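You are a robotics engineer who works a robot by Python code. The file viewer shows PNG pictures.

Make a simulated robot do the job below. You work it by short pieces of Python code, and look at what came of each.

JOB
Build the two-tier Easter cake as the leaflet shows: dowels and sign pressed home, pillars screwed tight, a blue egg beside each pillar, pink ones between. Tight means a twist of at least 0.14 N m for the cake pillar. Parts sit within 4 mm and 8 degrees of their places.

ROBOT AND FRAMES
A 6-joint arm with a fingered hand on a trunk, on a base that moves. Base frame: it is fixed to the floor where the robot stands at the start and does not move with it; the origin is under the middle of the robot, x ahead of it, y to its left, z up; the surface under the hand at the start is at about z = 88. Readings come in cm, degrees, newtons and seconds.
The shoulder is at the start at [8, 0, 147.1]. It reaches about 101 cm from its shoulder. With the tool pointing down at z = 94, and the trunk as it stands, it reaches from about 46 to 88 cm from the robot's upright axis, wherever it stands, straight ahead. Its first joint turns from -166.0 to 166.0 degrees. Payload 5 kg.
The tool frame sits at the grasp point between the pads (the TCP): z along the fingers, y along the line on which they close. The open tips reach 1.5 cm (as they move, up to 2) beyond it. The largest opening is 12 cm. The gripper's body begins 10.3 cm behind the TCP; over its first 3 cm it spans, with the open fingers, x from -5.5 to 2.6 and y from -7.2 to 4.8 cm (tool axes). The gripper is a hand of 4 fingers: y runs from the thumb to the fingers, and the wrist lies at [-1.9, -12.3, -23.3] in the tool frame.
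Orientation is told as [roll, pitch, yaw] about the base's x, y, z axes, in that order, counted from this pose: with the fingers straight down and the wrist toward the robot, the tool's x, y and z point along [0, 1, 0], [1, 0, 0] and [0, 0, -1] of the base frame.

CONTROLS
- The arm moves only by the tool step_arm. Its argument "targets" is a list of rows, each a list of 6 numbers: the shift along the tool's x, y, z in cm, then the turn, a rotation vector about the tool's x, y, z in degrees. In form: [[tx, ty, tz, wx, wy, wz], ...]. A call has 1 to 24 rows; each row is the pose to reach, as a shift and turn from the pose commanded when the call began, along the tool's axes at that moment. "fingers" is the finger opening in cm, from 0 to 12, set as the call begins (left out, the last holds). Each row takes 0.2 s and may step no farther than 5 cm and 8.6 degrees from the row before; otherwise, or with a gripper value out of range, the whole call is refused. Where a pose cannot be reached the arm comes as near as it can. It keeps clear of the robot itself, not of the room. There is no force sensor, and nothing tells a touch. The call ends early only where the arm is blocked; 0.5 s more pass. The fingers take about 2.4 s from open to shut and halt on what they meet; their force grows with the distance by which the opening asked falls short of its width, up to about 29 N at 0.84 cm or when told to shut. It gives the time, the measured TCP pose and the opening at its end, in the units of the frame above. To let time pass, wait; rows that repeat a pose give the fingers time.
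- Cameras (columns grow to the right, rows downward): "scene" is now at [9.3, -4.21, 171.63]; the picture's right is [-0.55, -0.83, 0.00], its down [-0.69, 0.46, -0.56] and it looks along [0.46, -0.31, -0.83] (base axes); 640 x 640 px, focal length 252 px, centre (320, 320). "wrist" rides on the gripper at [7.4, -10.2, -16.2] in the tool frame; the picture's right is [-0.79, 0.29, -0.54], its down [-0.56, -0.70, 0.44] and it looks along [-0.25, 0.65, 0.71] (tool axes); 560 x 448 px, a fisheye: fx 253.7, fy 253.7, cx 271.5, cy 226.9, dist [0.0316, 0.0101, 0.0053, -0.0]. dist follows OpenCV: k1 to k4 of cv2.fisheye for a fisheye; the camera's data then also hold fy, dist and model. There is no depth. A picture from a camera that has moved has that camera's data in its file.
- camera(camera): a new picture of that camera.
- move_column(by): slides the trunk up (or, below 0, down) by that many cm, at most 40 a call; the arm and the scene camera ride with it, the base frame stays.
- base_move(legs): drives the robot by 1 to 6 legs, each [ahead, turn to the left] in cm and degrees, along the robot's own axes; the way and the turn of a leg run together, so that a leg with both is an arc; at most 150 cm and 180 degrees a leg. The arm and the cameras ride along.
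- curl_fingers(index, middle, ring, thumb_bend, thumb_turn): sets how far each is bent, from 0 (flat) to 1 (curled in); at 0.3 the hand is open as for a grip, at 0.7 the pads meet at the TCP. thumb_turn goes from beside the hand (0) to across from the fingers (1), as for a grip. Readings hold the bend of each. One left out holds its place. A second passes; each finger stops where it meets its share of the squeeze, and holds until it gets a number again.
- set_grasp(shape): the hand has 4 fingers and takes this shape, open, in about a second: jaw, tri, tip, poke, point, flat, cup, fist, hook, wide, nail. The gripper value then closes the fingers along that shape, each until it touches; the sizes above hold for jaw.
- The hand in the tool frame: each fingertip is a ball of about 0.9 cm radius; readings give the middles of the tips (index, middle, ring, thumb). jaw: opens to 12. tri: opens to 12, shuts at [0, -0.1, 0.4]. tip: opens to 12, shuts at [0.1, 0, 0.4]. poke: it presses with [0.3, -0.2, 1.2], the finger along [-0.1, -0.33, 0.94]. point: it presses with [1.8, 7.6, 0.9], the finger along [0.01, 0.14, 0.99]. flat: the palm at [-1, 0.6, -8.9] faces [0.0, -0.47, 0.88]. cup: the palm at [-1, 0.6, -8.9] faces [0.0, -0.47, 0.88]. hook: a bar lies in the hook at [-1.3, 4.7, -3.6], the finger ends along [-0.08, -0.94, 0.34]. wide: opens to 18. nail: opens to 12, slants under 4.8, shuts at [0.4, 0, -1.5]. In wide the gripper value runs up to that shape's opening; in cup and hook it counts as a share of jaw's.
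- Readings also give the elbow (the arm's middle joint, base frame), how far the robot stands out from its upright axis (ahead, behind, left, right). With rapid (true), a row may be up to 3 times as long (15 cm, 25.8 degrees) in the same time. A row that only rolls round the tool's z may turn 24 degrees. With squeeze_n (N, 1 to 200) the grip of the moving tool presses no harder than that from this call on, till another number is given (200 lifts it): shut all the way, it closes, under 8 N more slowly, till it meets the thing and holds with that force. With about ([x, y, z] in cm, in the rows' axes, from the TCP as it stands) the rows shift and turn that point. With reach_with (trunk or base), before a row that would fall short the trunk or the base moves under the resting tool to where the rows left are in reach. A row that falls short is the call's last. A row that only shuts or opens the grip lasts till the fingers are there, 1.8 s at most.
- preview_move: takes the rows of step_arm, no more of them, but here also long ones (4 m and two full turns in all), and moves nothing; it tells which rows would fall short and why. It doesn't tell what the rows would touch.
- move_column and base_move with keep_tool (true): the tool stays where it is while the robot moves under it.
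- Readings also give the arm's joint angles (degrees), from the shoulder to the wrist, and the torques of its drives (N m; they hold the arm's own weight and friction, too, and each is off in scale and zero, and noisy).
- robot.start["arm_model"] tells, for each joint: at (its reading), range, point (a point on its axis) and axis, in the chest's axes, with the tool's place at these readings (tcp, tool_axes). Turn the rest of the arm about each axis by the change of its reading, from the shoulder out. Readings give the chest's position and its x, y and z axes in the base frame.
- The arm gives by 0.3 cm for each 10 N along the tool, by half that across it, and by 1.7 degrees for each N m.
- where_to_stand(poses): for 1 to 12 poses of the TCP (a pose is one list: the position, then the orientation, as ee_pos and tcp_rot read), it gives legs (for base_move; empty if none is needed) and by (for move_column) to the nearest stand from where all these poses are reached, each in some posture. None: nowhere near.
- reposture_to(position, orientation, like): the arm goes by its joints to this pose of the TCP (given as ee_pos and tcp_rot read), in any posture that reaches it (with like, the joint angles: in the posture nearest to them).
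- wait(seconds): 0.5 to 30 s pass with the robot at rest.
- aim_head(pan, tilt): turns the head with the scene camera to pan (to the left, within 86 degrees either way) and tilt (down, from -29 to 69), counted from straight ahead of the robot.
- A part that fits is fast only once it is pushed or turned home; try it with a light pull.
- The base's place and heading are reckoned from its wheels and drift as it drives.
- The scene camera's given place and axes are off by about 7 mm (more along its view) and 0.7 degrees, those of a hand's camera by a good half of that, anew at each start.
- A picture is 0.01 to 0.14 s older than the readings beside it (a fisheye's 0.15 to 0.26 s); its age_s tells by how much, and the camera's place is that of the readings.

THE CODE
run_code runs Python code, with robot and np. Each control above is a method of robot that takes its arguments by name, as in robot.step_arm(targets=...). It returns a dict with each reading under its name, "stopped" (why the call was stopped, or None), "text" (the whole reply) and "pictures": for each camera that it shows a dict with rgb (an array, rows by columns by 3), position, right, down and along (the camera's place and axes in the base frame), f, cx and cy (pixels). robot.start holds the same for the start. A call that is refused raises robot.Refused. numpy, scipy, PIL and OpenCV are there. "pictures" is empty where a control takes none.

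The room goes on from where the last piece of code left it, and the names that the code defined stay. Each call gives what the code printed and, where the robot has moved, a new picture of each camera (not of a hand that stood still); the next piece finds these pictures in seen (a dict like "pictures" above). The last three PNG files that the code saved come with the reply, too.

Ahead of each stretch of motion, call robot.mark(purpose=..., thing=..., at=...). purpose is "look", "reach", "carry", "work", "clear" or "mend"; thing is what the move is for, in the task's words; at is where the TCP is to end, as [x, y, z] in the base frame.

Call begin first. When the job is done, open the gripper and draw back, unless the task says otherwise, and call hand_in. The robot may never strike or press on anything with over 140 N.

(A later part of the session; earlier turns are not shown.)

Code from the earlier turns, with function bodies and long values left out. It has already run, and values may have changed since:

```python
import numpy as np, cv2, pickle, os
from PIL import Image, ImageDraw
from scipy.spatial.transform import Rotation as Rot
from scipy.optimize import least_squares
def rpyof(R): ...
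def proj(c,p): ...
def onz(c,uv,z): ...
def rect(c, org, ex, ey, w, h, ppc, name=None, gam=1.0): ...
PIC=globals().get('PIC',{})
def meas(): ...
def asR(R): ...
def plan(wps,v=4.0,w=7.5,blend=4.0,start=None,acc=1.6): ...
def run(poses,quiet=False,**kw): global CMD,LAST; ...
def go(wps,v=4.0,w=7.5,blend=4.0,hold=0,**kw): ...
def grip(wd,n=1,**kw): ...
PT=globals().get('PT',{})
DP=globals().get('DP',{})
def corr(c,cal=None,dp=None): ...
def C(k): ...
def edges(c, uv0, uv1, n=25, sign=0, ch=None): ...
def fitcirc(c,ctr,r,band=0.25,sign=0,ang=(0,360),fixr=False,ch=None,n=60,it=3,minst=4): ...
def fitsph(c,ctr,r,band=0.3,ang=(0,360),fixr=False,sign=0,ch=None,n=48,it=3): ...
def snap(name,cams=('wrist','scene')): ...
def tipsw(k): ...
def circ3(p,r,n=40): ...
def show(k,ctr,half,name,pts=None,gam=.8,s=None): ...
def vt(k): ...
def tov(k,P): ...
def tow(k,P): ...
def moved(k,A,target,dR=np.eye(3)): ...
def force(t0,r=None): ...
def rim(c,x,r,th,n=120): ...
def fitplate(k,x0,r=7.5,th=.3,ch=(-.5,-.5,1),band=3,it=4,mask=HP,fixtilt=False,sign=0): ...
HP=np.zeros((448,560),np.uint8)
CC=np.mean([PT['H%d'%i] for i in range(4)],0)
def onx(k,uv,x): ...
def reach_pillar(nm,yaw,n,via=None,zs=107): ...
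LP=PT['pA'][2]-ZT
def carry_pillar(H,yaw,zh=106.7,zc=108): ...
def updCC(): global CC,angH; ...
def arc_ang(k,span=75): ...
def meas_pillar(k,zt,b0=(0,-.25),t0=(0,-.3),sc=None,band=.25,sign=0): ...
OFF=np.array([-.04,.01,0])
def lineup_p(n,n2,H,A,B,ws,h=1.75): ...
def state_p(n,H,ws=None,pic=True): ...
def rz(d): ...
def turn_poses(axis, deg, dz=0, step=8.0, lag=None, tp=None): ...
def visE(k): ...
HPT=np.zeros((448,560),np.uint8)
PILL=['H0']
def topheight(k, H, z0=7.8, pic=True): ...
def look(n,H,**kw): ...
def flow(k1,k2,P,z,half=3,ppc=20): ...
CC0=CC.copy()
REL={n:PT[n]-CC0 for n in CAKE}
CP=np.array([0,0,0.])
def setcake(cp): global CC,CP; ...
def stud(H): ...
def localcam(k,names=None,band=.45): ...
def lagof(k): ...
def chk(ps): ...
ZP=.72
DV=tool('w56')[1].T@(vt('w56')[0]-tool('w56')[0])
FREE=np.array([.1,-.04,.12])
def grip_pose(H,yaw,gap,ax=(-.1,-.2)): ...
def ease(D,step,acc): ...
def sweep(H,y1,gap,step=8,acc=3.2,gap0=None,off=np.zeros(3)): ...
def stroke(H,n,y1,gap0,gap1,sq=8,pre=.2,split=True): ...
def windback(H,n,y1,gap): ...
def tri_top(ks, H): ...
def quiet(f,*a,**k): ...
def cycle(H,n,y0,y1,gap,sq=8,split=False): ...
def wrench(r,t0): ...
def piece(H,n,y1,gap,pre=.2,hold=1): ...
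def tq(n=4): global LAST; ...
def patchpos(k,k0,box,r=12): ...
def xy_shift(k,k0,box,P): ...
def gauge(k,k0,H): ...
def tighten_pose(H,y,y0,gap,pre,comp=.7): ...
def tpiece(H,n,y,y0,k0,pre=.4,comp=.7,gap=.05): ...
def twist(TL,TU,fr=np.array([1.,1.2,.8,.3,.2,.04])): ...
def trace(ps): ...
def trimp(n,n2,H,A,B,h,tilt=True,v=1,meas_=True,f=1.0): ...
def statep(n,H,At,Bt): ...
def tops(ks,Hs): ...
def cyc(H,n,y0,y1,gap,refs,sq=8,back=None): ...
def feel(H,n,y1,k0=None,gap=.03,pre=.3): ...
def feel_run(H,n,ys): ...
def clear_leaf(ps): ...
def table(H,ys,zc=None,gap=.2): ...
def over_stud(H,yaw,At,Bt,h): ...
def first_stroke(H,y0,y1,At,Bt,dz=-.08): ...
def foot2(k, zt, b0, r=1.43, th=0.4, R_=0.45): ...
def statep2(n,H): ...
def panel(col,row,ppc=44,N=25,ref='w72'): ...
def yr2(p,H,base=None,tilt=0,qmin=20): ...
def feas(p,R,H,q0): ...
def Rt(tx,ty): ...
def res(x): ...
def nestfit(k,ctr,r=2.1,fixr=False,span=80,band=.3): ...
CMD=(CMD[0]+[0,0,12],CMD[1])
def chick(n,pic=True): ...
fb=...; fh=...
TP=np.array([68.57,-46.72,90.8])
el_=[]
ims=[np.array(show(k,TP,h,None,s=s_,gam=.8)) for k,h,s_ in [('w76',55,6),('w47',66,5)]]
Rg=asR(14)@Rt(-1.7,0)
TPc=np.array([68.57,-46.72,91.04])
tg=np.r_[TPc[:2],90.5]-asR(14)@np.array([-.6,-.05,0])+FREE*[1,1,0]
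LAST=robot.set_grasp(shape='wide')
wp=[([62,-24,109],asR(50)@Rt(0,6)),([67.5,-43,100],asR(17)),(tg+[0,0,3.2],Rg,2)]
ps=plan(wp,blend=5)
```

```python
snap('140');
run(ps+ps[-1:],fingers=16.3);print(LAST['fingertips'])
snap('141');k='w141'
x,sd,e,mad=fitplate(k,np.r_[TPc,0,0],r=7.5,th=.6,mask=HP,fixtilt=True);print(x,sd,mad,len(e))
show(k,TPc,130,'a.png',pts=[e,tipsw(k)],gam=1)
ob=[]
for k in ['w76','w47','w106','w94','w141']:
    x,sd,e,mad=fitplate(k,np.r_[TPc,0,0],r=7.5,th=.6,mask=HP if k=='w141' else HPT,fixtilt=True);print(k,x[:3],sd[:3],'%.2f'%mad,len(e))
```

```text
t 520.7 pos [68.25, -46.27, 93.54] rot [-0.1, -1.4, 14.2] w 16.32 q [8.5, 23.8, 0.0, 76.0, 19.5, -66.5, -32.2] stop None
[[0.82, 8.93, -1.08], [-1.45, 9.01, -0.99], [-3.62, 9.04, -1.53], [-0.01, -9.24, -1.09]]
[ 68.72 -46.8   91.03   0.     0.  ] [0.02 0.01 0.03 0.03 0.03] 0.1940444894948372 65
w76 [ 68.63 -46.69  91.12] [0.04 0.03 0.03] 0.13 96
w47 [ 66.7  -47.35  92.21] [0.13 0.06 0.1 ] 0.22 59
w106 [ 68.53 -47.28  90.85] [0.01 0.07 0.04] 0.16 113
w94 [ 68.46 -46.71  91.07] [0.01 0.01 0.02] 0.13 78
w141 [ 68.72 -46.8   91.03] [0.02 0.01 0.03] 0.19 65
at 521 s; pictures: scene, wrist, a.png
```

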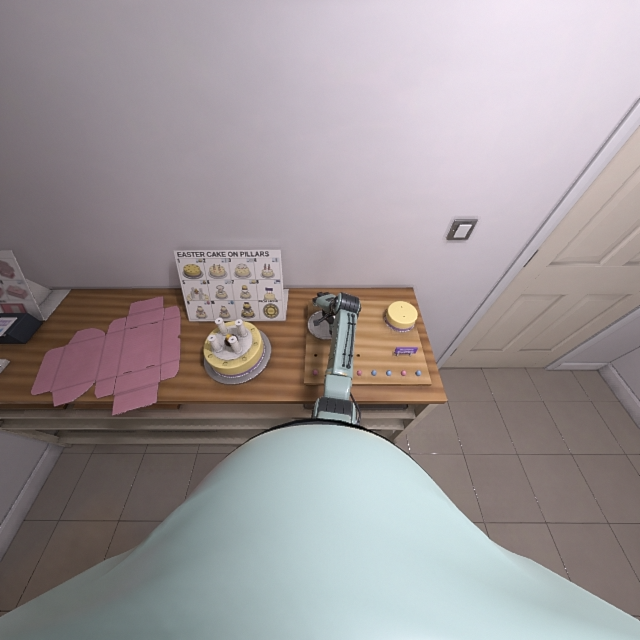

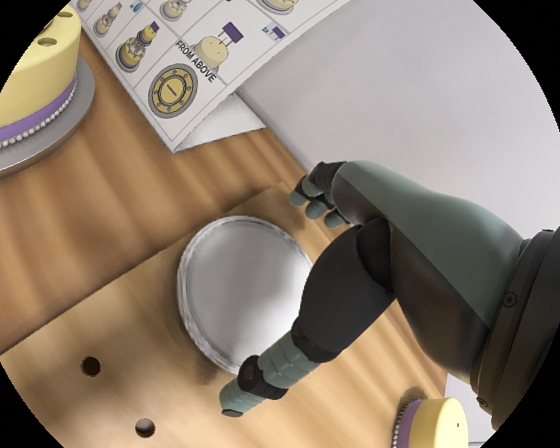

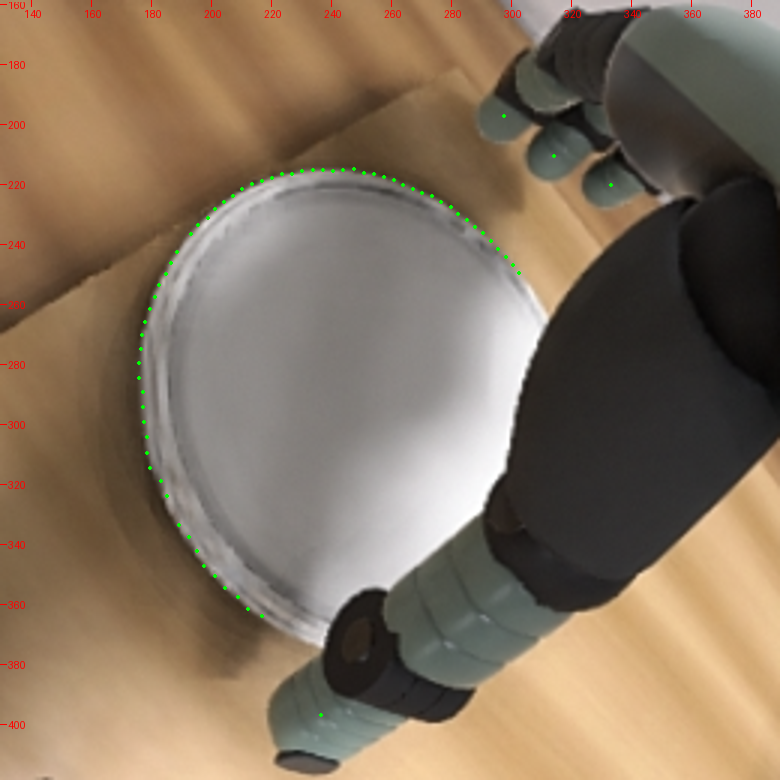

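```python
k='w141';x,sd,e,mad=fitplate(k,np.r_[TPc,0,0],r=7.5,th=.6,mask=HP,fixtilt=True);Pc=x[:3].copy()
Rg=asR(14)@Rt(-.6,0);pv,Rv=vt(k);dR=Rg@CMD[1].T
want=Pc-dR@Rv@np.array([-.58,-.29,-.65]);p1=CMD[0]+(want-pv);print(p1,want)
go([(p1,Rg)],v=1.3,hold=1,squeeze_n=10)
snap('142');k='w142';x,sd,e,mad=fitplate(k,np.r_[Pc,0,0],r=7.5,th=.6,mask=HP,fixtilt=True);print(x[:3],'%.2f'%mad,tov(k,x[:3]));tw=tipsw(k);print(tw,np.linalg.norm(tw[:,:2]-x[:2],axis=1))
show(k,Pc,130,'a.png',pts=[e,tw],gam=1)
```

```text
[ 68.95 -46.05  90.54] [ 68.86 -46.17  90.38]
t 522.0 pos [68.63, -46.25, 90.47] rot [0.3, -0.4, 14.2] w 16.32 q [8.2, 25.0, 0.0, 69.1, 20.0, -62.0, -33.8] stop None
[ 68.52 -46.86  91.18] 0.34 [-0.52 -0.45 -0.76]
[[ 77.1  -43.3   91.58]
 [ 77.73 -45.48  91.48]
 [ 78.29 -47.58  92.01]
 [ 59.68 -48.54  91.43]] [9.29 9.32 9.79 8.99]
at 522 s; pictures: scene, wrist, a.png
```

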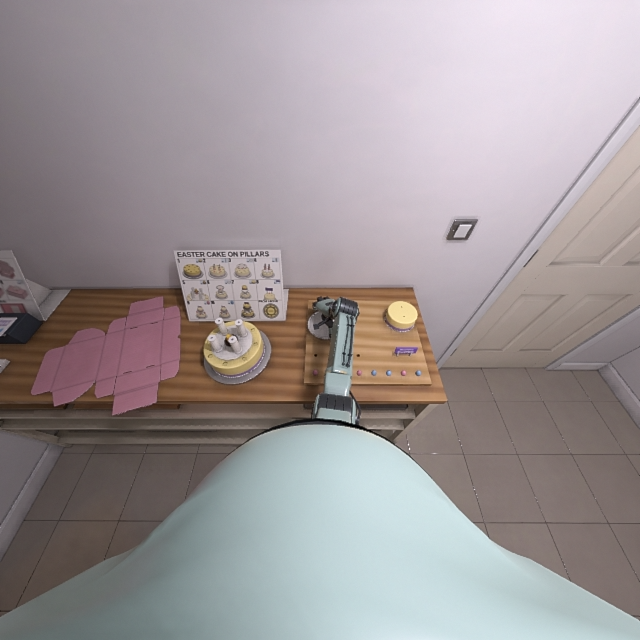

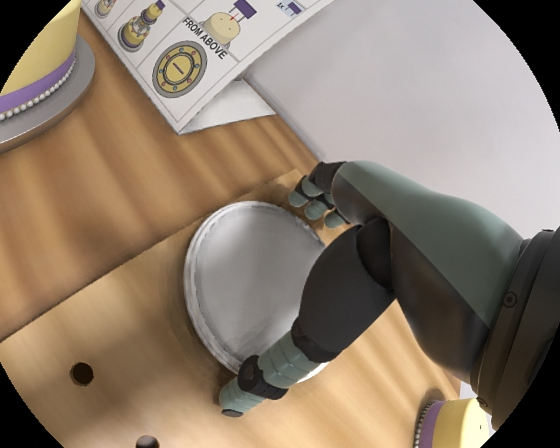

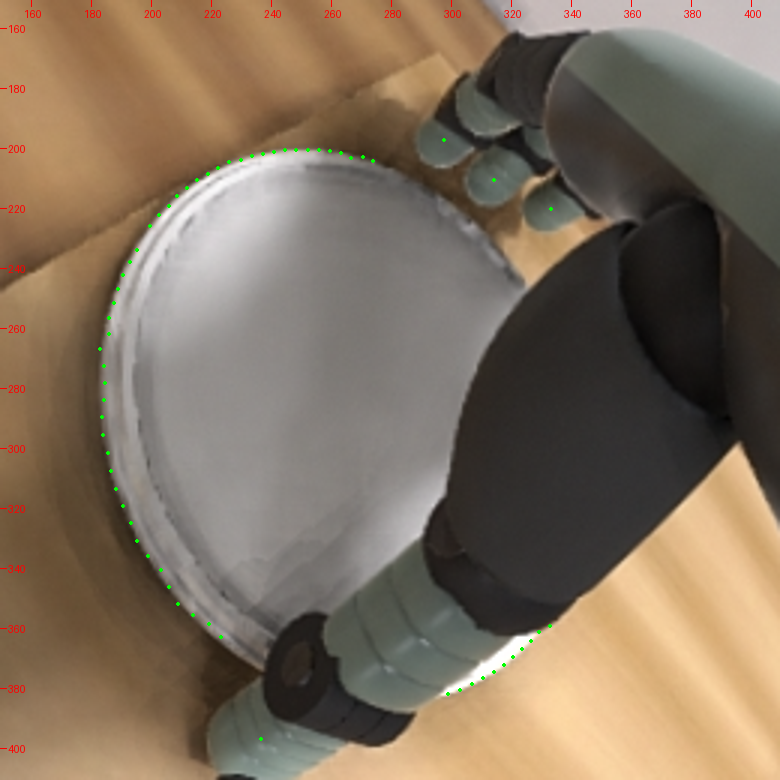

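```python
Pc0=.5*(Pc+x[:3]);T0=np.array(LAST['joint torques'])
run([(CMD[0]+[0,0,-.15],CMD[1])]*2,quiet=True)
grip(13,n=3,squeeze_n=10);print(LAST['fingertips'],force(T0))
snap('143');k='w143';x,sd,e,mad=fitplate(k,np.r_[Pc0,0,0],r=7.5,th=.6,mask=HP);print(x,sd,'%.2f'%mad,tov(k,x[:3]));tw=tipsw(k);print(tw,np.linalg.norm(tw[:,:2]-x[:2],axis=1))
show(k,Pc,130,'a.png',pts=[e,tw],gam=1)
```

```text
t 524.2 pos [68.72, -46.16, 90.47] rot [0.1, -1.1, 14.4] w 14.35 q [8.3, 24.9, 0.0, 69.2, 20.3, -61.4, -34.1] stop None
[[0.8, 8.09, -0.33], [-1.38, 8.17, -0.37], [-3.59, 7.62, -0.3], [0.09, -8.14, -0.49]] [0.34 1.22 3.73]
[ 68.69 -46.63  92.2    5.77  -7.06] [0.02 0.01 0.02 0.36 0.44] 0.27 [-0.42 -0.35 -1.73]
[[ 76.4  -43.38  90.95]
 [ 77.02 -45.48  90.99]
 [ 77.03 -47.75  90.9 ]
 [ 60.85 -48.08  90.81]] [8.37 8.41 8.42 7.97]
at 524 s; pictures: scene, wrist, a.png
```

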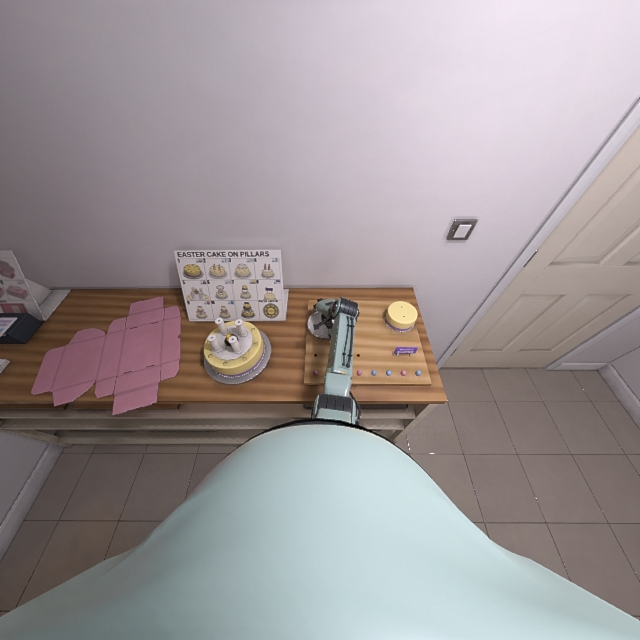

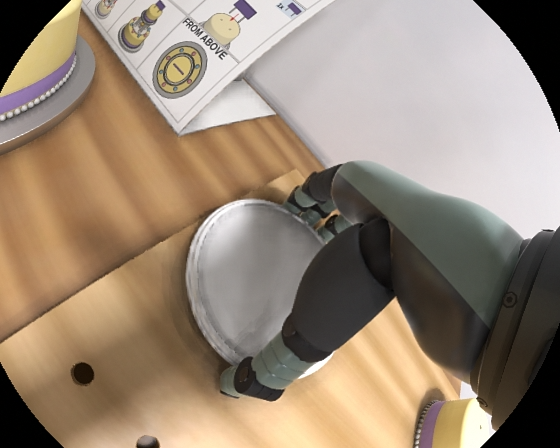

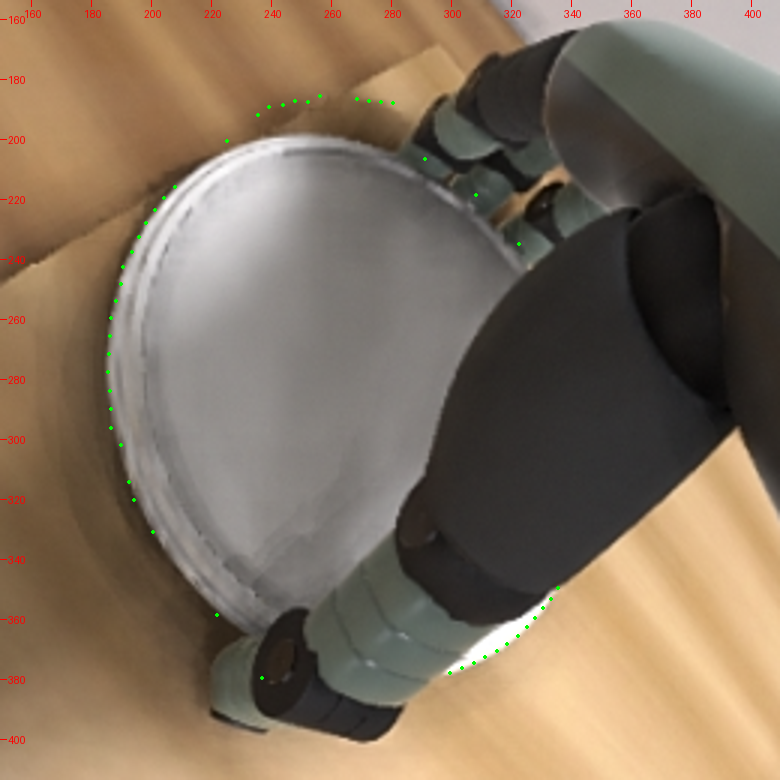

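```python
def fitplate2(k,x0,r=7.5,th=.6,mask=None,fixtilt=False,bands=(2.5,2,1.5,1.5),ch=None,sign=-1):
    c=dict(C(k));x=np.array(x0,float);im=c['rgb'].astype(float);g=im[...,2]/(im[...,0]+8)*200;c['rgb']=np.dstack([g]*3)
    mask=HP if mask is None else mask
    for b in bands:
        uv,n2=rim(c,x,r,th)
        e,st=edges(c,uv-b*n2,uv+b*n2,ch=(1,0,0),sign=sign);m=(st>5)&(mask[np.clip(uv[:,1].astype(int),0,447),np.clip(uv[:,0].astype(int),0,559)]==0)
        def res(x):
            uv,n2=rim(c,x,r,th);return np.r_[((e-uv)*n2).sum(1)[m],x[3:]*(10 if fixtilt else .05)]
        s=least_squares(res,x,loss='cauchy',f_scale=.4);x=s.x
    sd=np.sqrt(np.diag(np.linalg.pinv(s.jac.T@s.jac)))*.3
    return x,sd,e[m],np.median(np.abs(s.fun))
for k,d in [('w141',0),('w142',0),('w143',.3)]:
    for ft in (True,False):
        x,sd,e,mad=fitplate2(k,np.r_[Pc0+[d,0,0],0,0],fixtilt=ft);print(k,x,sd,'%.2f'%mad,len(e),tov(k,x[:3]))
x,sd,e,mad=fitplate2('w143',np.r_[Pc0+[.3,0,0],0,0],fixtilt=True);PV=tov('w143',x[:3]);R143=vt('w143')[1]
show('w143',Pc,130,'a.png',pts=[e],gam=1)
robot.mark(purpose="carry",thing="top plate",at=[float(CC[0]),float(CC[1]),105.2])
go([(CMD[0]+[0,0,4],CMD[1])],v=1.5,hold=1);print(LAST['fingertips'])
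snap('144');k='w144'
for ft in (True,False):
    x,sd,e,mad=fitplate2(k,np.r_[tow(k,PV),0,0],fixtilt=ft,bands=(4,3,2,1.5));print(k,x,sd,'%.2f'%mad,len(e),tov(k,x[:3]))
show(k,x[:3],130,'b.png',pts=[e],gam=1)
```

```text
w141 [ 68.64 -46.79  91.13   0.     0.01] [0.02 0.01 0.03 0.03 0.03] 0.16 67 [-0.51 -0.04  2.41]
w141 [ 68.54 -46.82  91.34   0.2    1.07] [0.04 0.01 0.11 0.38 0.44] 0.15 66 [-0.52 -0.14  2.2 ]
w142 [ 68.48 -46.84  91.21  -0.     0.02] [0.01 0.01 0.02 0.03 0.04] 0.26 60 [-0.49 -0.48 -0.79]
w142 [ 68.43 -46.83  91.2    1.06   1.56] [0.01 0.01 0.01 0.31 0.27] 0.14 60 [-0.47 -0.52 -0.79]
w143 [ 68.93 -46.64  91.24   0.     0.01] [0.01 0.01 0.01 0.03 0.04] 0.18 61 [-0.49 -0.14 -0.77]
w143 [ 68.89 -46.64  91.25   0.71   1.13] [0.01 0.01 0.01 0.25 0.23] 0.16 61 [-0.48 -0.18 -0.78]
t 525.3 pos [68.76, -46.15, 94.03] rot [0.2, -0.5, 14.2] w 14.23 q [8.1, 25.1, 0.0, 75.2, 18.9, -67.8, -31.4] stop None
[[0.79, 8.01, -0.3], [-1.38, 8.06, -0.15], [-3.59, 7.62, -0.3], [0.03, -8.22, -0.52]]
w144 [ 68.86 -46.64  94.87  -0.01   0.01] [0.01 0.01 0.02 0.03 0.04] 0.26 54 [-0.55 -0.21 -0.78]
w144 [ 68.84 -46.6   94.81  -0.1    2.2 ] [0.01 0.01 0.01 0.23 0.25] 0.14 62 [-0.51 -0.22 -0.72]
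at 525 s; pictures: scene, wrist, a.png, b.png
```

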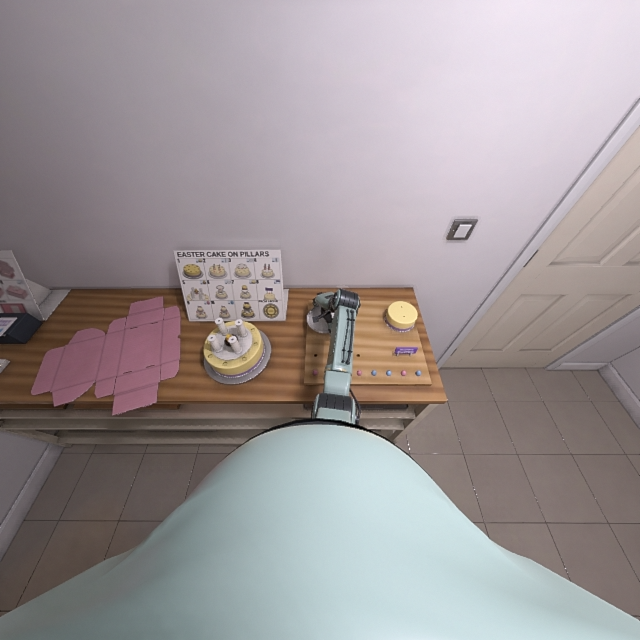

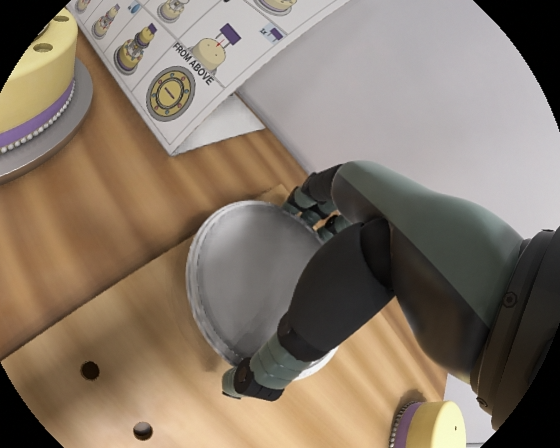

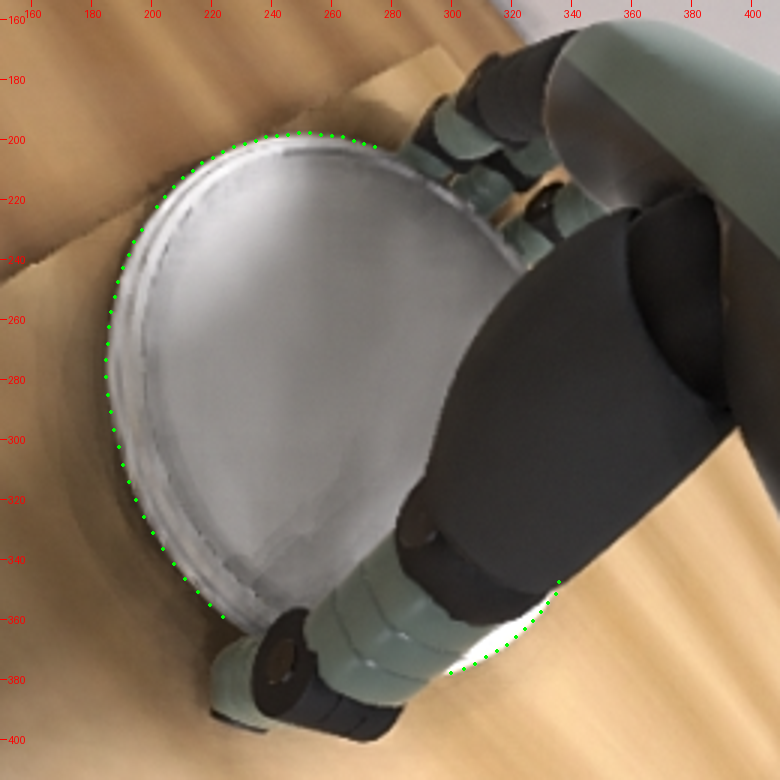

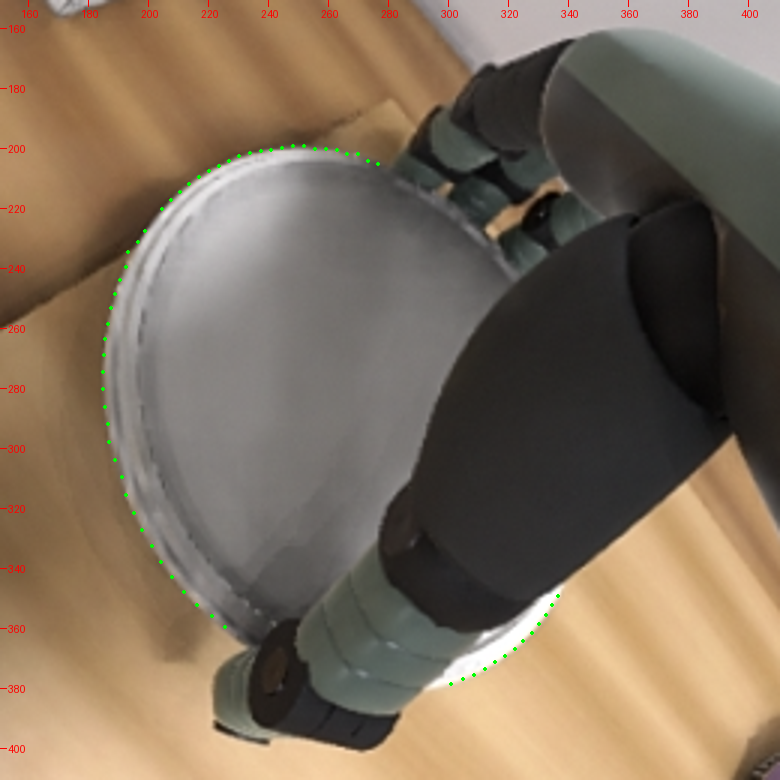

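```python
for r,th in [(7.5,.6),(7.55,.6),(7.6,.6),(7.6,.45),(7.55,.75)]:
    o=[]
    for k,d in [('w94',0),('w76',0),('w141',0),('w142',0),('w143',.3)]:
        x,sd,e,mad=fitplate2(k,np.r_[Pc0+[d,0,0],0,0],r=r,th=th,fixtilt=True,mask=HP if k>'w14' and k<'w15' else HPT);o.append(np.r_[x[:3],mad])
    print(r,th);print(np.array(o))
```

```text
7.5 0.6
[[ 68.47 -46.7   91.12   0.1 ]
 [ 68.59 -46.71  91.18   0.12]
 [ 68.64 -46.79  91.13   0.16]
 [ 68.48 -46.84  91.21   0.26]
 [ 68.93 -46.64  91.24   0.18]]
7.55 0.6
[[ 68.44 -46.74  90.98   0.1 ]
 [ 68.79 -46.58  91.04   0.12]
 [ 68.72 -46.82  91.01   0.16]
 [ 68.56 -46.88  91.11   0.26]
 [ 69.01 -46.68  91.14   0.17]]
7.6 0.6
[[ 68.42 -46.78  90.83   0.1 ]
 [ 69.   -46.45  90.91   0.12]
 [ 68.8  -46.86  90.89   0.16]
 [ 68.63 -46.91  91.01   0.26]
 [ 69.08 -46.71  91.04   0.17]]
7.6 0.45
[[ 68.42 -46.78  90.83   0.1 ]
 [ 68.93 -46.49  90.88   0.1 ]
 [ 68.74 -46.86  90.95   0.14]
 [ 68.59 -46.89  91.     0.18]
 [ 69.04 -46.7   91.03   0.12]]
7.55 0.75
[[ 68.44 -46.74  90.98   0.1 ]
 [ 69.05 -46.41  90.93   0.11]
 [ 68.78 -46.82  90.95   0.19]
 [ 68.6  -46.89  91.11   0.3 ]
 [ 69.05 -46.7   91.15   0.22]]
at 525 s; pictures: none, as the robot has not moved
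```

```python
RP,THP=7.55,.45
# pillar tops in the cake's frame, from the pictures since the last pillar
TOPS={}
for H in PILL:
    ob=[]
    for k in ['w123','w133','w135','w137','w138','w139','w140']:
        quiet(localcam,k);c=C(k);u=proj(c,stud(H)+[0,0,7.62])
        if HPT[int(u[1]),int(u[0])]: continue
        ft=fitcirc(c,stud(H)+[0,0,7.62],.37,band=.2,sign=1,it=5,minst=1.5)
        if ft['mad']<.025 and abs(ft['r']-.37)<.04: ob.append((k,rz(-CP[2])@(ft['c']-stud(H))))
    print(H,[(k,o[:2].round(2).tolist()) for k,o in ob])
x0_,_,_,_=fitplate2('w143',np.r_[Pc0+[.3,0,0],0,0],r=RP,th=THP);print(x0_)
x,sd,e,mad=fitplate2('w144',np.r_[tow('w144',PV),0,0],r=RP,th=THP);print(x,mad);PV=tov('w144',x[:3]);print(PV)
Rq=asR(10.1)@Rt(0,0)@(asR(14).T@CMD[1]);Rq=Rot.from_rotvec(np.radians([0,-.7,0])).as_matrix()@Rq;print(rpyof(Rq))
pp=np.r_[CC0[:2]+OFF[:2],107.1]-Rq@(DV+PV)+FREE;print(pp)
s=CMD[0]
wp=[([s[0]-2.5,s[1]+3,102],CMD[1]),([62,-30,108.6],Rq),([pp[0],pp[1]-3,108.4],Rq),(pp,Rq,1.6)]
ps=plan(wp,v=3.5,blend=5,acc=1.2);ok=chk(ps);clear_leaf(ps);print([p for p,R in ps])
```

```text
H0 [('w123', [0.08, -0.08])]
H3 [('w123', [0.12, -0.0]), ('w133', [0.11, 0.02]), ('w135', [0.08, -0.0]), ('w137', [0.1, 0.02]), ('w138', [0.1, -0.0]), ('w139', [0.12, 0.01]), ('w140', [0.1, 0.0])]
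H1 [('w123', [0.0, -0.05])]
H2 [('w133', [0.02, 0.07]), ('w135', [-0.0, 0.04]), ('w137', [0.03, 0.06]), ('w138', [0.02, 0.05]), ('w139', [0.03, 0.07]), ('w140', [0.01, 0.06])]
[ 68.94 -46.66  91.14   0.53   0.56]
[ 68.9  -46.63  94.7   -0.38   1.54] 0.12577102360978534
[-0.55 -0.17 -0.61]
[-0.12 -1.29 10.1 ]
[ 60.34 -10.08 106.61]
rows 16 err 0.00 step 6 margin 24 [-34.  22.   0. 101. -11. -87.  14.]
leaflet [28.64  9.94 11.25 25.4  13.44 19.03 29.47 25.5  35.91]
[array([ 68.64, -45.68,  95.33]), array([ 67.99, -44.91,  97.29]), array([ 67.03, -43.61, 100.07]), array([ 65.98, -41.47, 102.5 ]), array([ 64.96, -38.7 , 104.2 ]), array([ 63.97, -35.79, 105.67]), array([ 63.  , -32.84, 107.09]), array([ 62.21, -29.68, 108.08]), array([ 61.66, -26.34, 108.52]), array([ 61.31, -22.95, 108.52]), array([ 60.98, -19.55, 108.48]), array([ 60.65, -16.21, 108.44]), array([ 60.42, -13.71, 108.31]), array([ 60.35, -12.17, 107.82]), array([ 60.34, -10.82, 107.05]), array([ 60.34, -10.08, 106.61])]
at 525 s; pictures: none, as the robot has not moved
```

```python
pp[2]+=.3
wp=[([s[0]-2.5,s[1]+3,102],CMD[1]),([62,-30,108.6],Rq),([pp[0],pp[1]-3,108.4],Rq),(pp,Rq,1.4)]
ps=plan(wp,v=3.5,blend=5,acc=1.2);run(ps+ps[-1:]*2);T0=np.array(LAST['joint torques']);print(LAST['fingertips'])
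snap('145');Image.fromarray(PIC['w145']['rgb']).resize((1120,896),Image.BICUBIC).save('a.png')
def visE2(k,pc):
    c=C(k);out=[]
    for i in range(8):
        p=PT['E%d'%i];uv=proj(c,circ3(p,1.15,12))
        if HP[np.clip(uv[:,1],0,447).astype(int),np.clip(uv[:,0],0,559).astype(int)].any(): continue
        w=onz(c,uv,pc[2]-.3)
        if np.linalg.norm(w[:,:2]-pc[:2],axis=1).min()<RP+.15: continue
        out.append('E%d'%i)
    return out
print(visE2('w145',tow('w145',PV)))
show('s145',np.r_[CC[:2],103],36,'b.png',gam=.8)
```

```text
t 529.1 pos [60.13, -10.27, 106.68] rot [0.0, -1.2, 10.0] w 14.25 q [-34.2, 22.2, 0.0, 101.9, -10.4, -87.1, 14.0] stop None
[[0.79, 8.01, -0.3], [-1.42, 8.13, -0.33], [-3.6, 7.5, -0.23], [0.03, -8.22, -0.52]]
['E4', 'E5', 'E6']
at 529 s; pictures: scene, wrist, a.png, b.png
```

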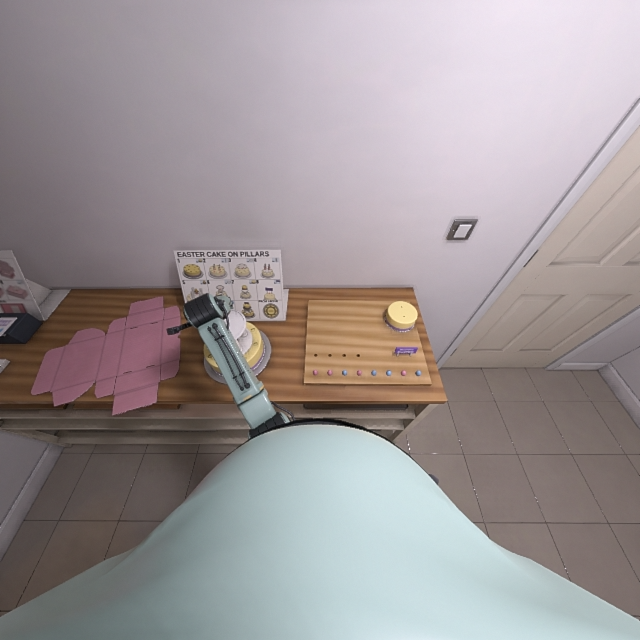

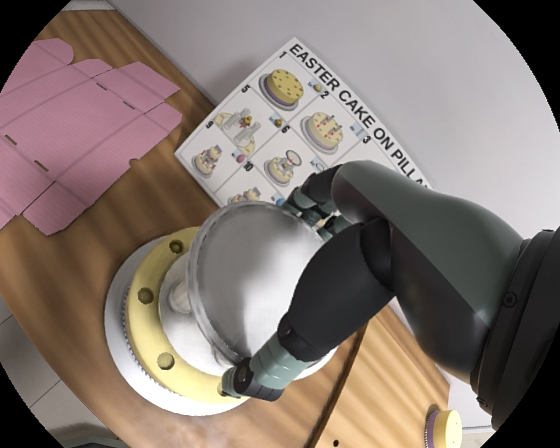

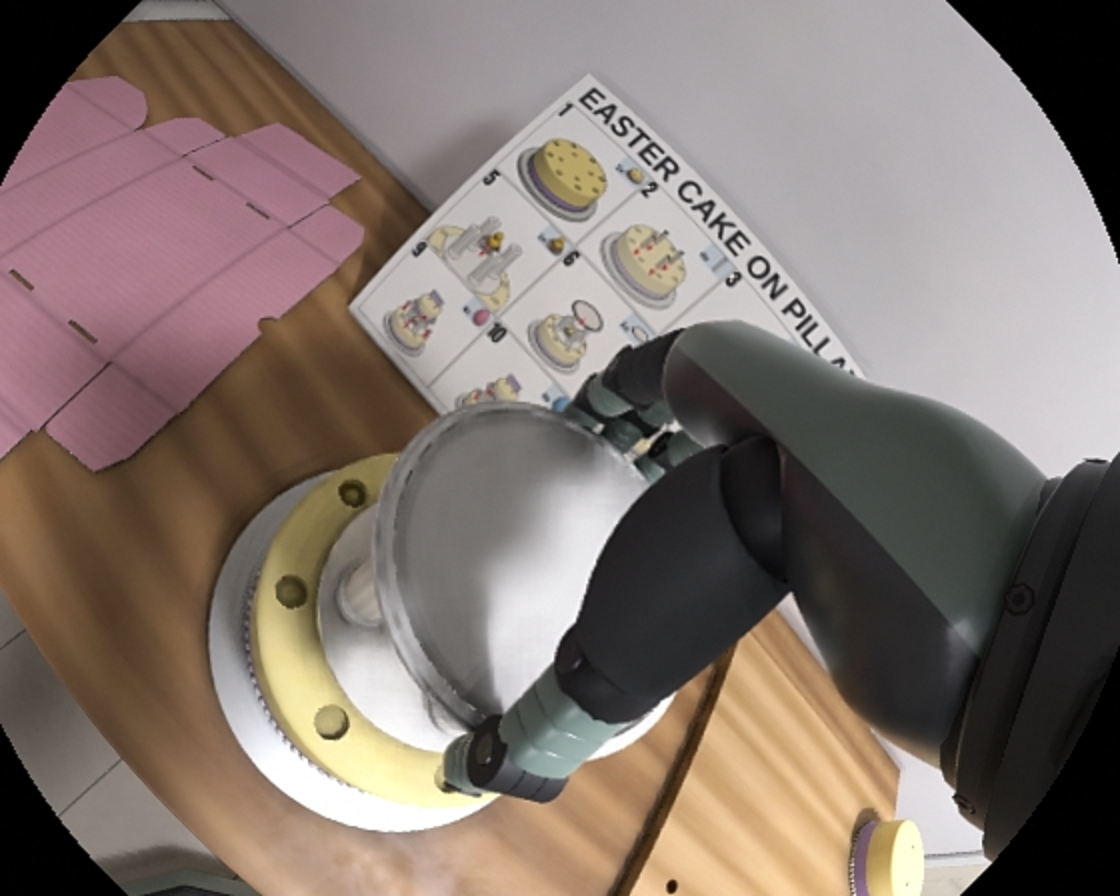

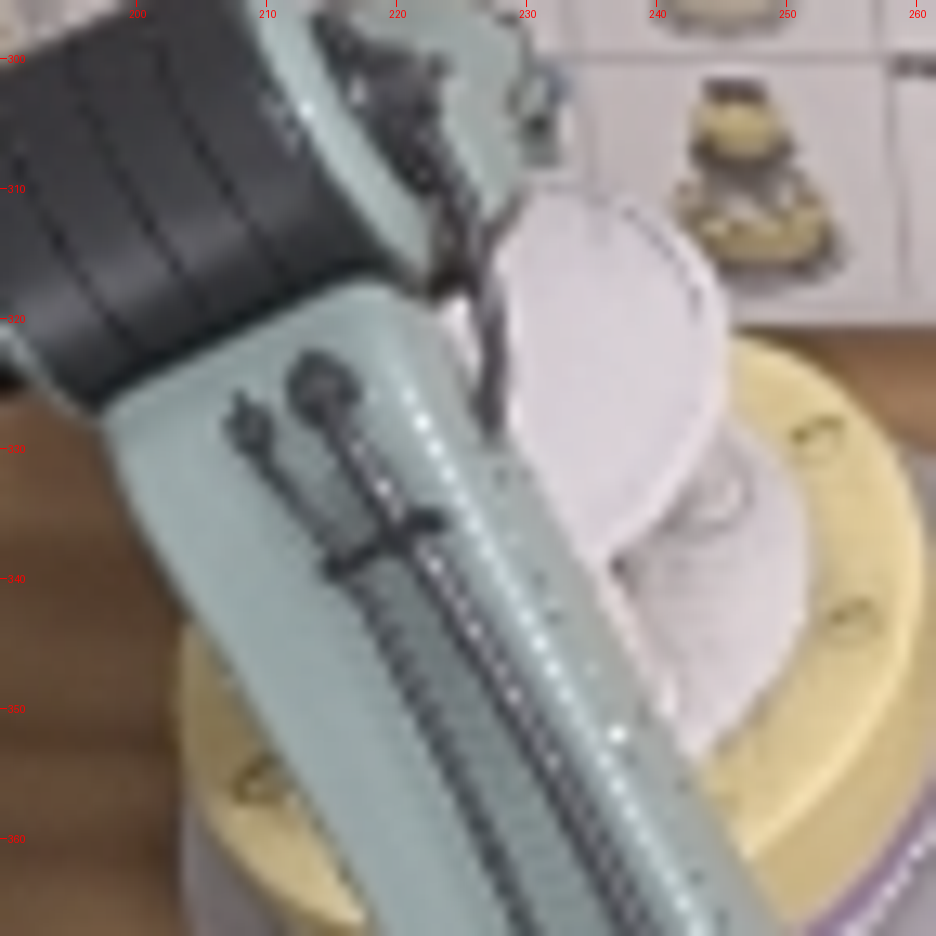

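```python
def localcam2(k,names,band=.45,cp=(0,-.02,-.05),sg=(.06,.06,.1),pr=True):
    c0=corr(PIC[k]);DP.pop(k,None);ob=[];setcake(cp)
    for n in names:
        f=fitcirc(c0,PT[n],.86,band=band,sign=1,it=5)
        if f['mad']<.03 and f['n']>40 and abs(f['r']-.86)<.06: ob.append((REL[n],f['uv']))
    X=np.array([o[0] for o in ob]);U=np.array([o[1] for o in ob])
    def res(d):
        W=CC0+[d[6],d[7],0]+X@rz(d[8]).T
        return np.r_[((proj(corr(PIC[k],dp=d[:6]),W)-U)/.15).ravel(),d[:3]/.09,d[3:6]/.08,(d[6:]-cp)/sg]
    s=least_squares(res,np.r_[np.zeros(6),cp]);DP[k]=s.x[:6];setcake(s.x[6:])
    if pr: print(k,'hollows',len(ob),'cake',CP,'dp',s.x[:6],'rms %.2f'%(np.sqrt(np.mean(s.fun[:-9]**2))*.15))
def fitplate3(k,x0,fixtilt=False):
    c=C(k);x=np.array(x0,float)
    for b in (2,1.5,1.2):
        uv,n2=rim(c,x,RP,THP);e,st=edges(c,uv-b*n2,uv+b*n2);m=(st>6)&(HP[np.clip(uv[:,1].astype(int),0,447),np.clip(uv[:,0].astype(int),0,559)]==0)
        def res(x):
            uv,n2=rim(c,x,RP,THP);return np.r_[((e-uv)*n2).sum(1)[m],(x[3:]-x0[3:])*(10 if fixtilt else .3)]
        s=least_squares(res,x,loss='cauchy',f_scale=.3);x=s.x
    return x,e[m],np.median(np.abs(s.fun))
def platestate(n,new=True):
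    if new: snap(n)
    k='w'+n;localcam2(k,visE2(k,tow(k,PV)));ctr=CC+OFF+[.03,-.01,0]
    x,e,mad=fitplate3(k,np.r_[tow(k,PV),.3,.6]);print('seen vt',tov(k,x[:3]),x[3:],'%.2f'%mad,len(e),'| seen-ctr',x[:3]-ctr-[0,0,ZP+LP],'carried-ctr',tow(k,PV)-ctr-[0,0,ZP+LP],'yaw %.2f'%rpyof(vt(k)[1])[2],rpyof(vt(k)[1])[:2],'F',force(T0))
    show(k,x[:3],125,'a.png',pts=[e],gam=1);return x,ctr
print(fitplate3('w144',np.r_[tow('w144',PV),.3,.6])[0],tov('w144',fitplate3('w144',np.r_[tow('w144',PV),.3,.6])[0][:3]),rpyof(vt('w143')[1]),rpyof(vt('w142')[1]))
x,ctr=platestate('146')
```

```text
[ 68.92 -46.66  94.67  -0.66   1.09] [-0.59 -0.16 -0.57] [-0.01 -1.07 14.55] [ 0.04 -0.47 14.41]
w146 hollows 2 cake [-0.   -0.04 -0.03] dp [ 0.    0.04  0.1   0.02 -0.01 -0.01] rms 0.08
seen vt [-0.57 -0.14 -0.57] [-0.18  0.79] 0.14 52 | seen-ctr [-0.04 -0.18  2.39] carried-ctr [-0.08 -0.16  2.43] yaw 10.27 [-0.2  -1.19] F [0. 0. 0.]
at 529 s; pictures: a.png
```

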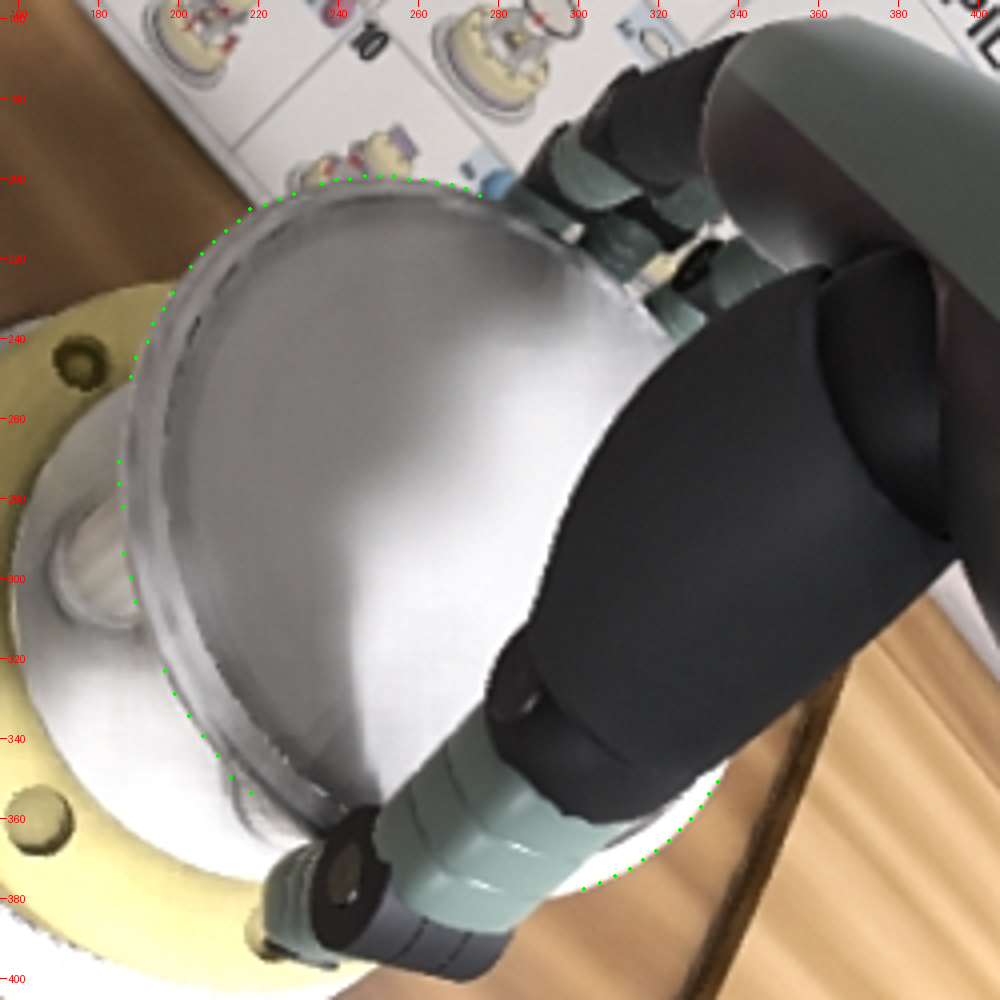

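```python
PV=tov('w146',x[:3])
tgt=ctr+[0,0,ZP+LP+1.8];tgt[:2]=x[:2]+.85*(tgt[:2]-x[:2])
go([moved('w146',x[:3],tgt,Rot.from_rotvec(np.radians([.4,0,0])).as_matrix())],v=.4,hold=2,quiet=True)
x,ctr=platestate('147')
```

```text
w147 hollows 2 cake [-0.01 -0.01 -0.01] dp [ 0.03 -0.02  0.01 -0.   -0.01 -0.02] rms 0.05
seen vt [-0.59 -0.14 -0.57] [-0.41  0.64] 0.12 53 | seen-ctr [0.04 0.01 1.79] carried-ctr [0.04 0.03 1.79] yaw 10.27 [-0.21 -1.21] F [ 0.98  0.24 -0.81]
at 530 s; pictures: scene, wrist, a.png
```

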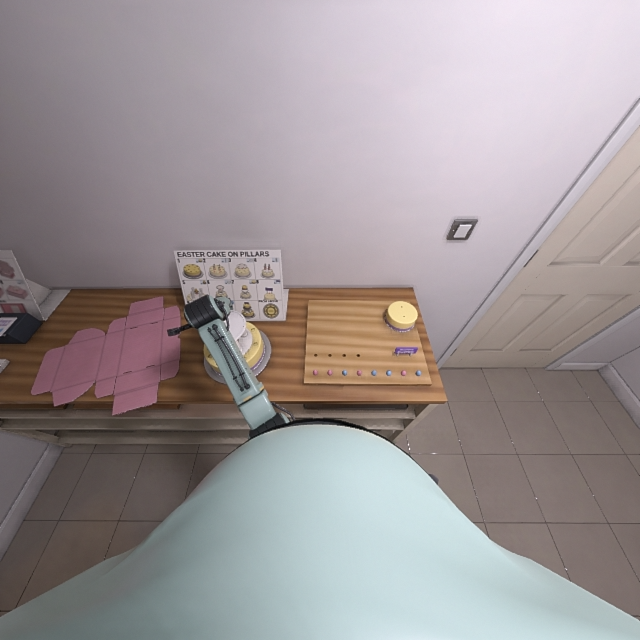

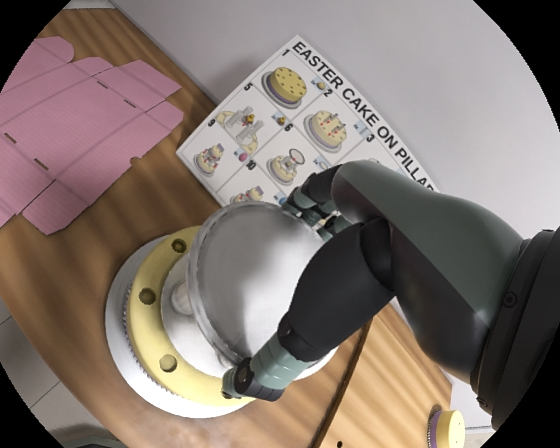

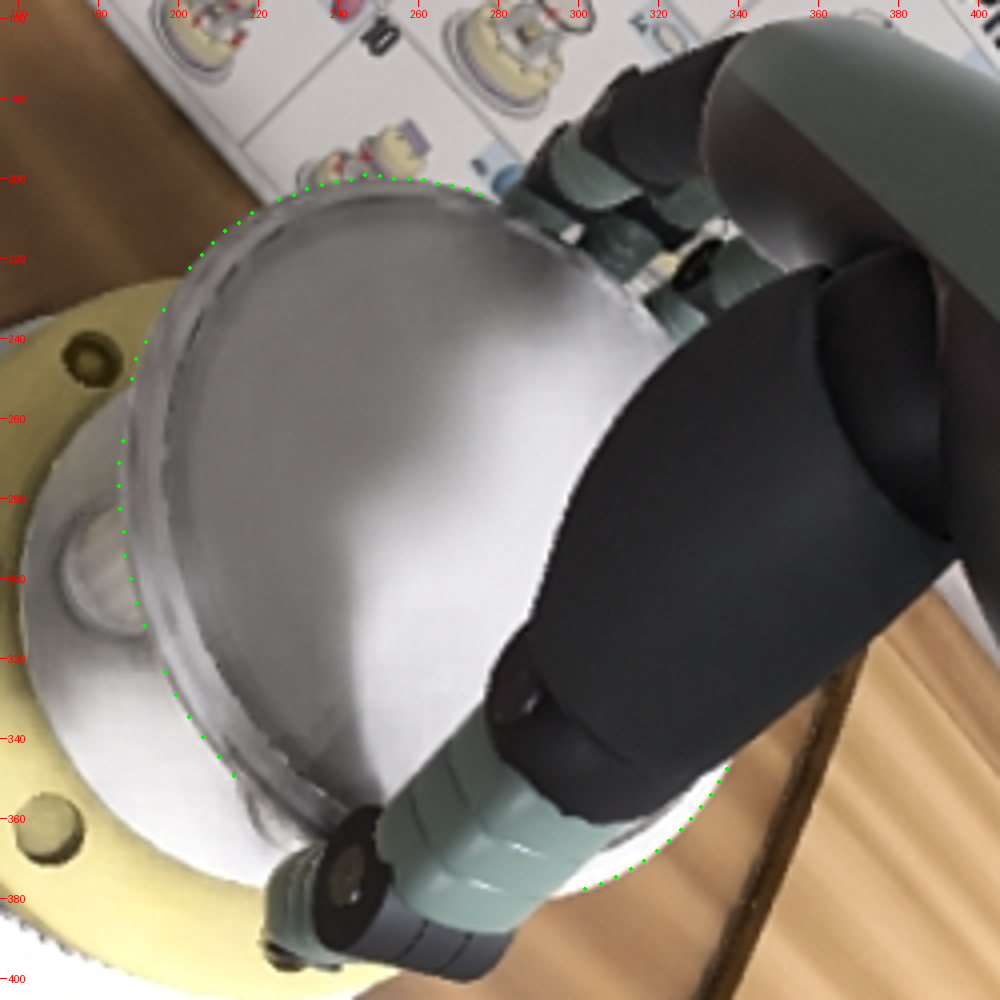

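```python
T0=.5*(T0+np.array(LAST['joint torques']))
go([(CMD[0]+[-.02,0,-.6],CMD[1])],v=.25,hold=2,quiet=True)
x,ctr=platestate('148');print(LAST['fingertips'],CMD[0]-meas()[0])
```

```text
w148 hollows 2 cake [-0.01 -0.    0.02] dp [ 0.03 -0.04  0.03 -0.   -0.02 -0.05] rms 0.10
seen vt [-0.58 -0.13 -0.6 ] [0.35 0.59] 0.10 53 | seen-ctr [-0.09  0.05  1.23] carried-ctr [-0.1   0.06  1.2 ] yaw 10.22 [-0.24 -1.39] F [ 1.39 -0.05  2.69]
[[0.79, 8.01, -0.3], [-1.42, 8.13, -0.33], [-3.6, 7.5, -0.23], [0.03, -8.22, -0.52]] [ 0.26 -0.03  0.24]
at 531 s; pictures: scene, wrist, a.png
```

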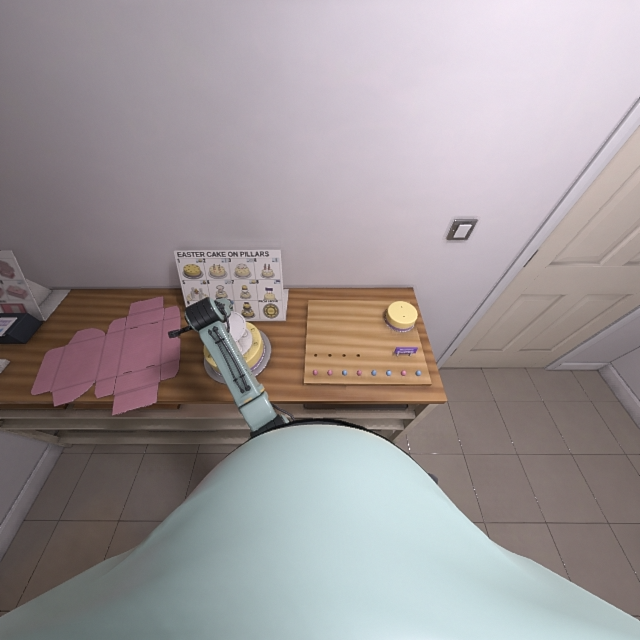

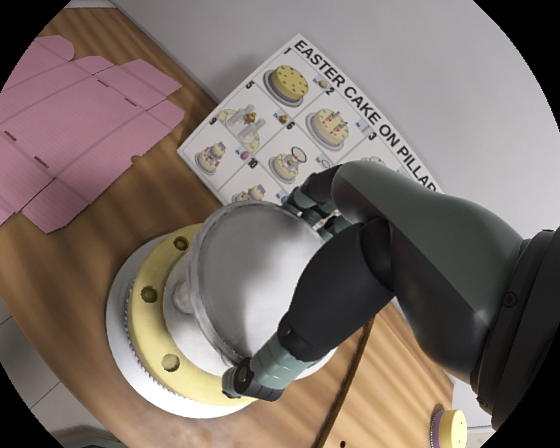

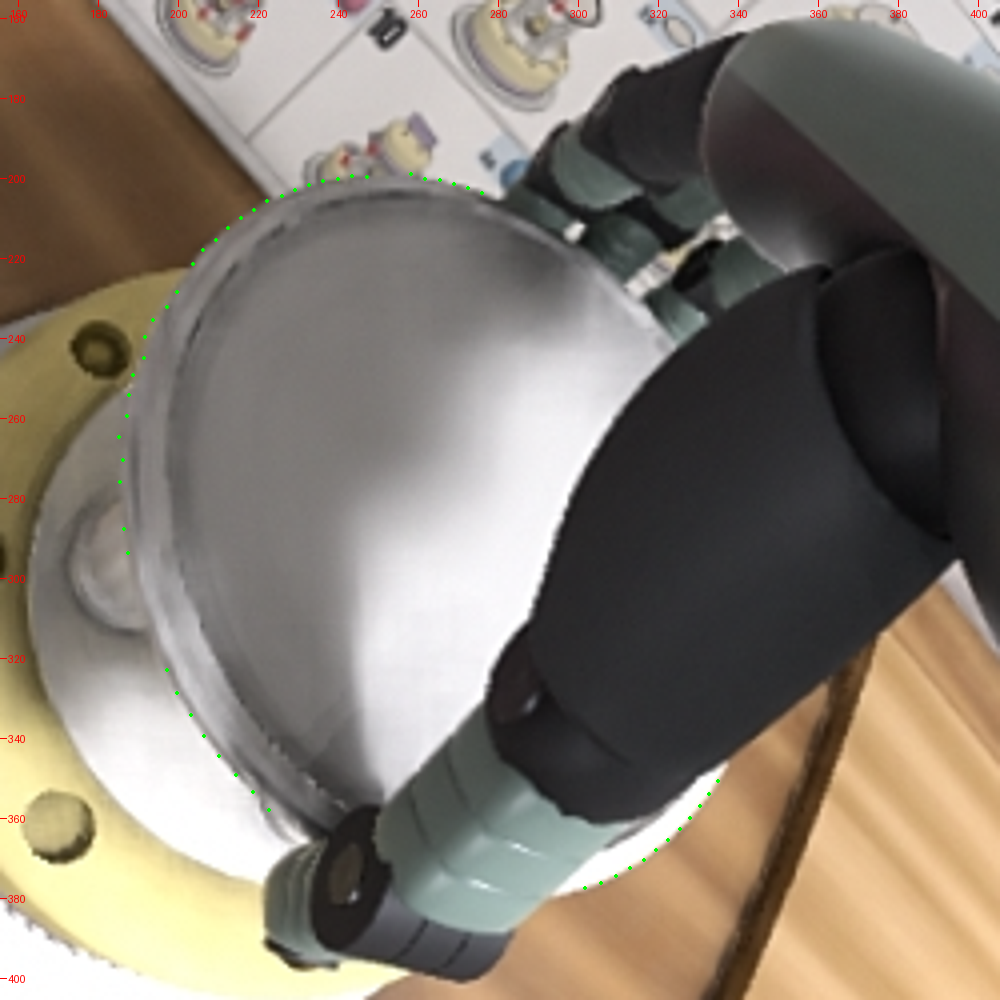

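```python
go([(CMD[0]+[.07,-.02,-.35],CMD[1])],v=.2,hold=2,quiet=True)
x,ctr=platestate('149');print(LAST['fingertips'],CMD[0]-meas()[0])
```

```text
w149 hollows 2 cake [-0.01 -0.    0.01] dp [ 0.01 -0.03  0.04 -0.   -0.01 -0.04] rms 0.09
seen vt [-0.56 -0.13 -0.66] [0.02 0.53] 0.13 58 | seen-ctr [-0.08  0.06  1.27] carried-ctr [-0.09  0.04  1.19] yaw 10.24 [-0.19 -1.47] F [-0.02  0.02  6.41]
[[0.79, 8.01, -0.3], [-1.42, 8.13, -0.33], [-3.6, 7.5, -0.23], [0.03, -8.22, -0.52]] [ 0.31 -0.03 -0.06]
at 532 s; pictures: scene, wrist, a.png
```

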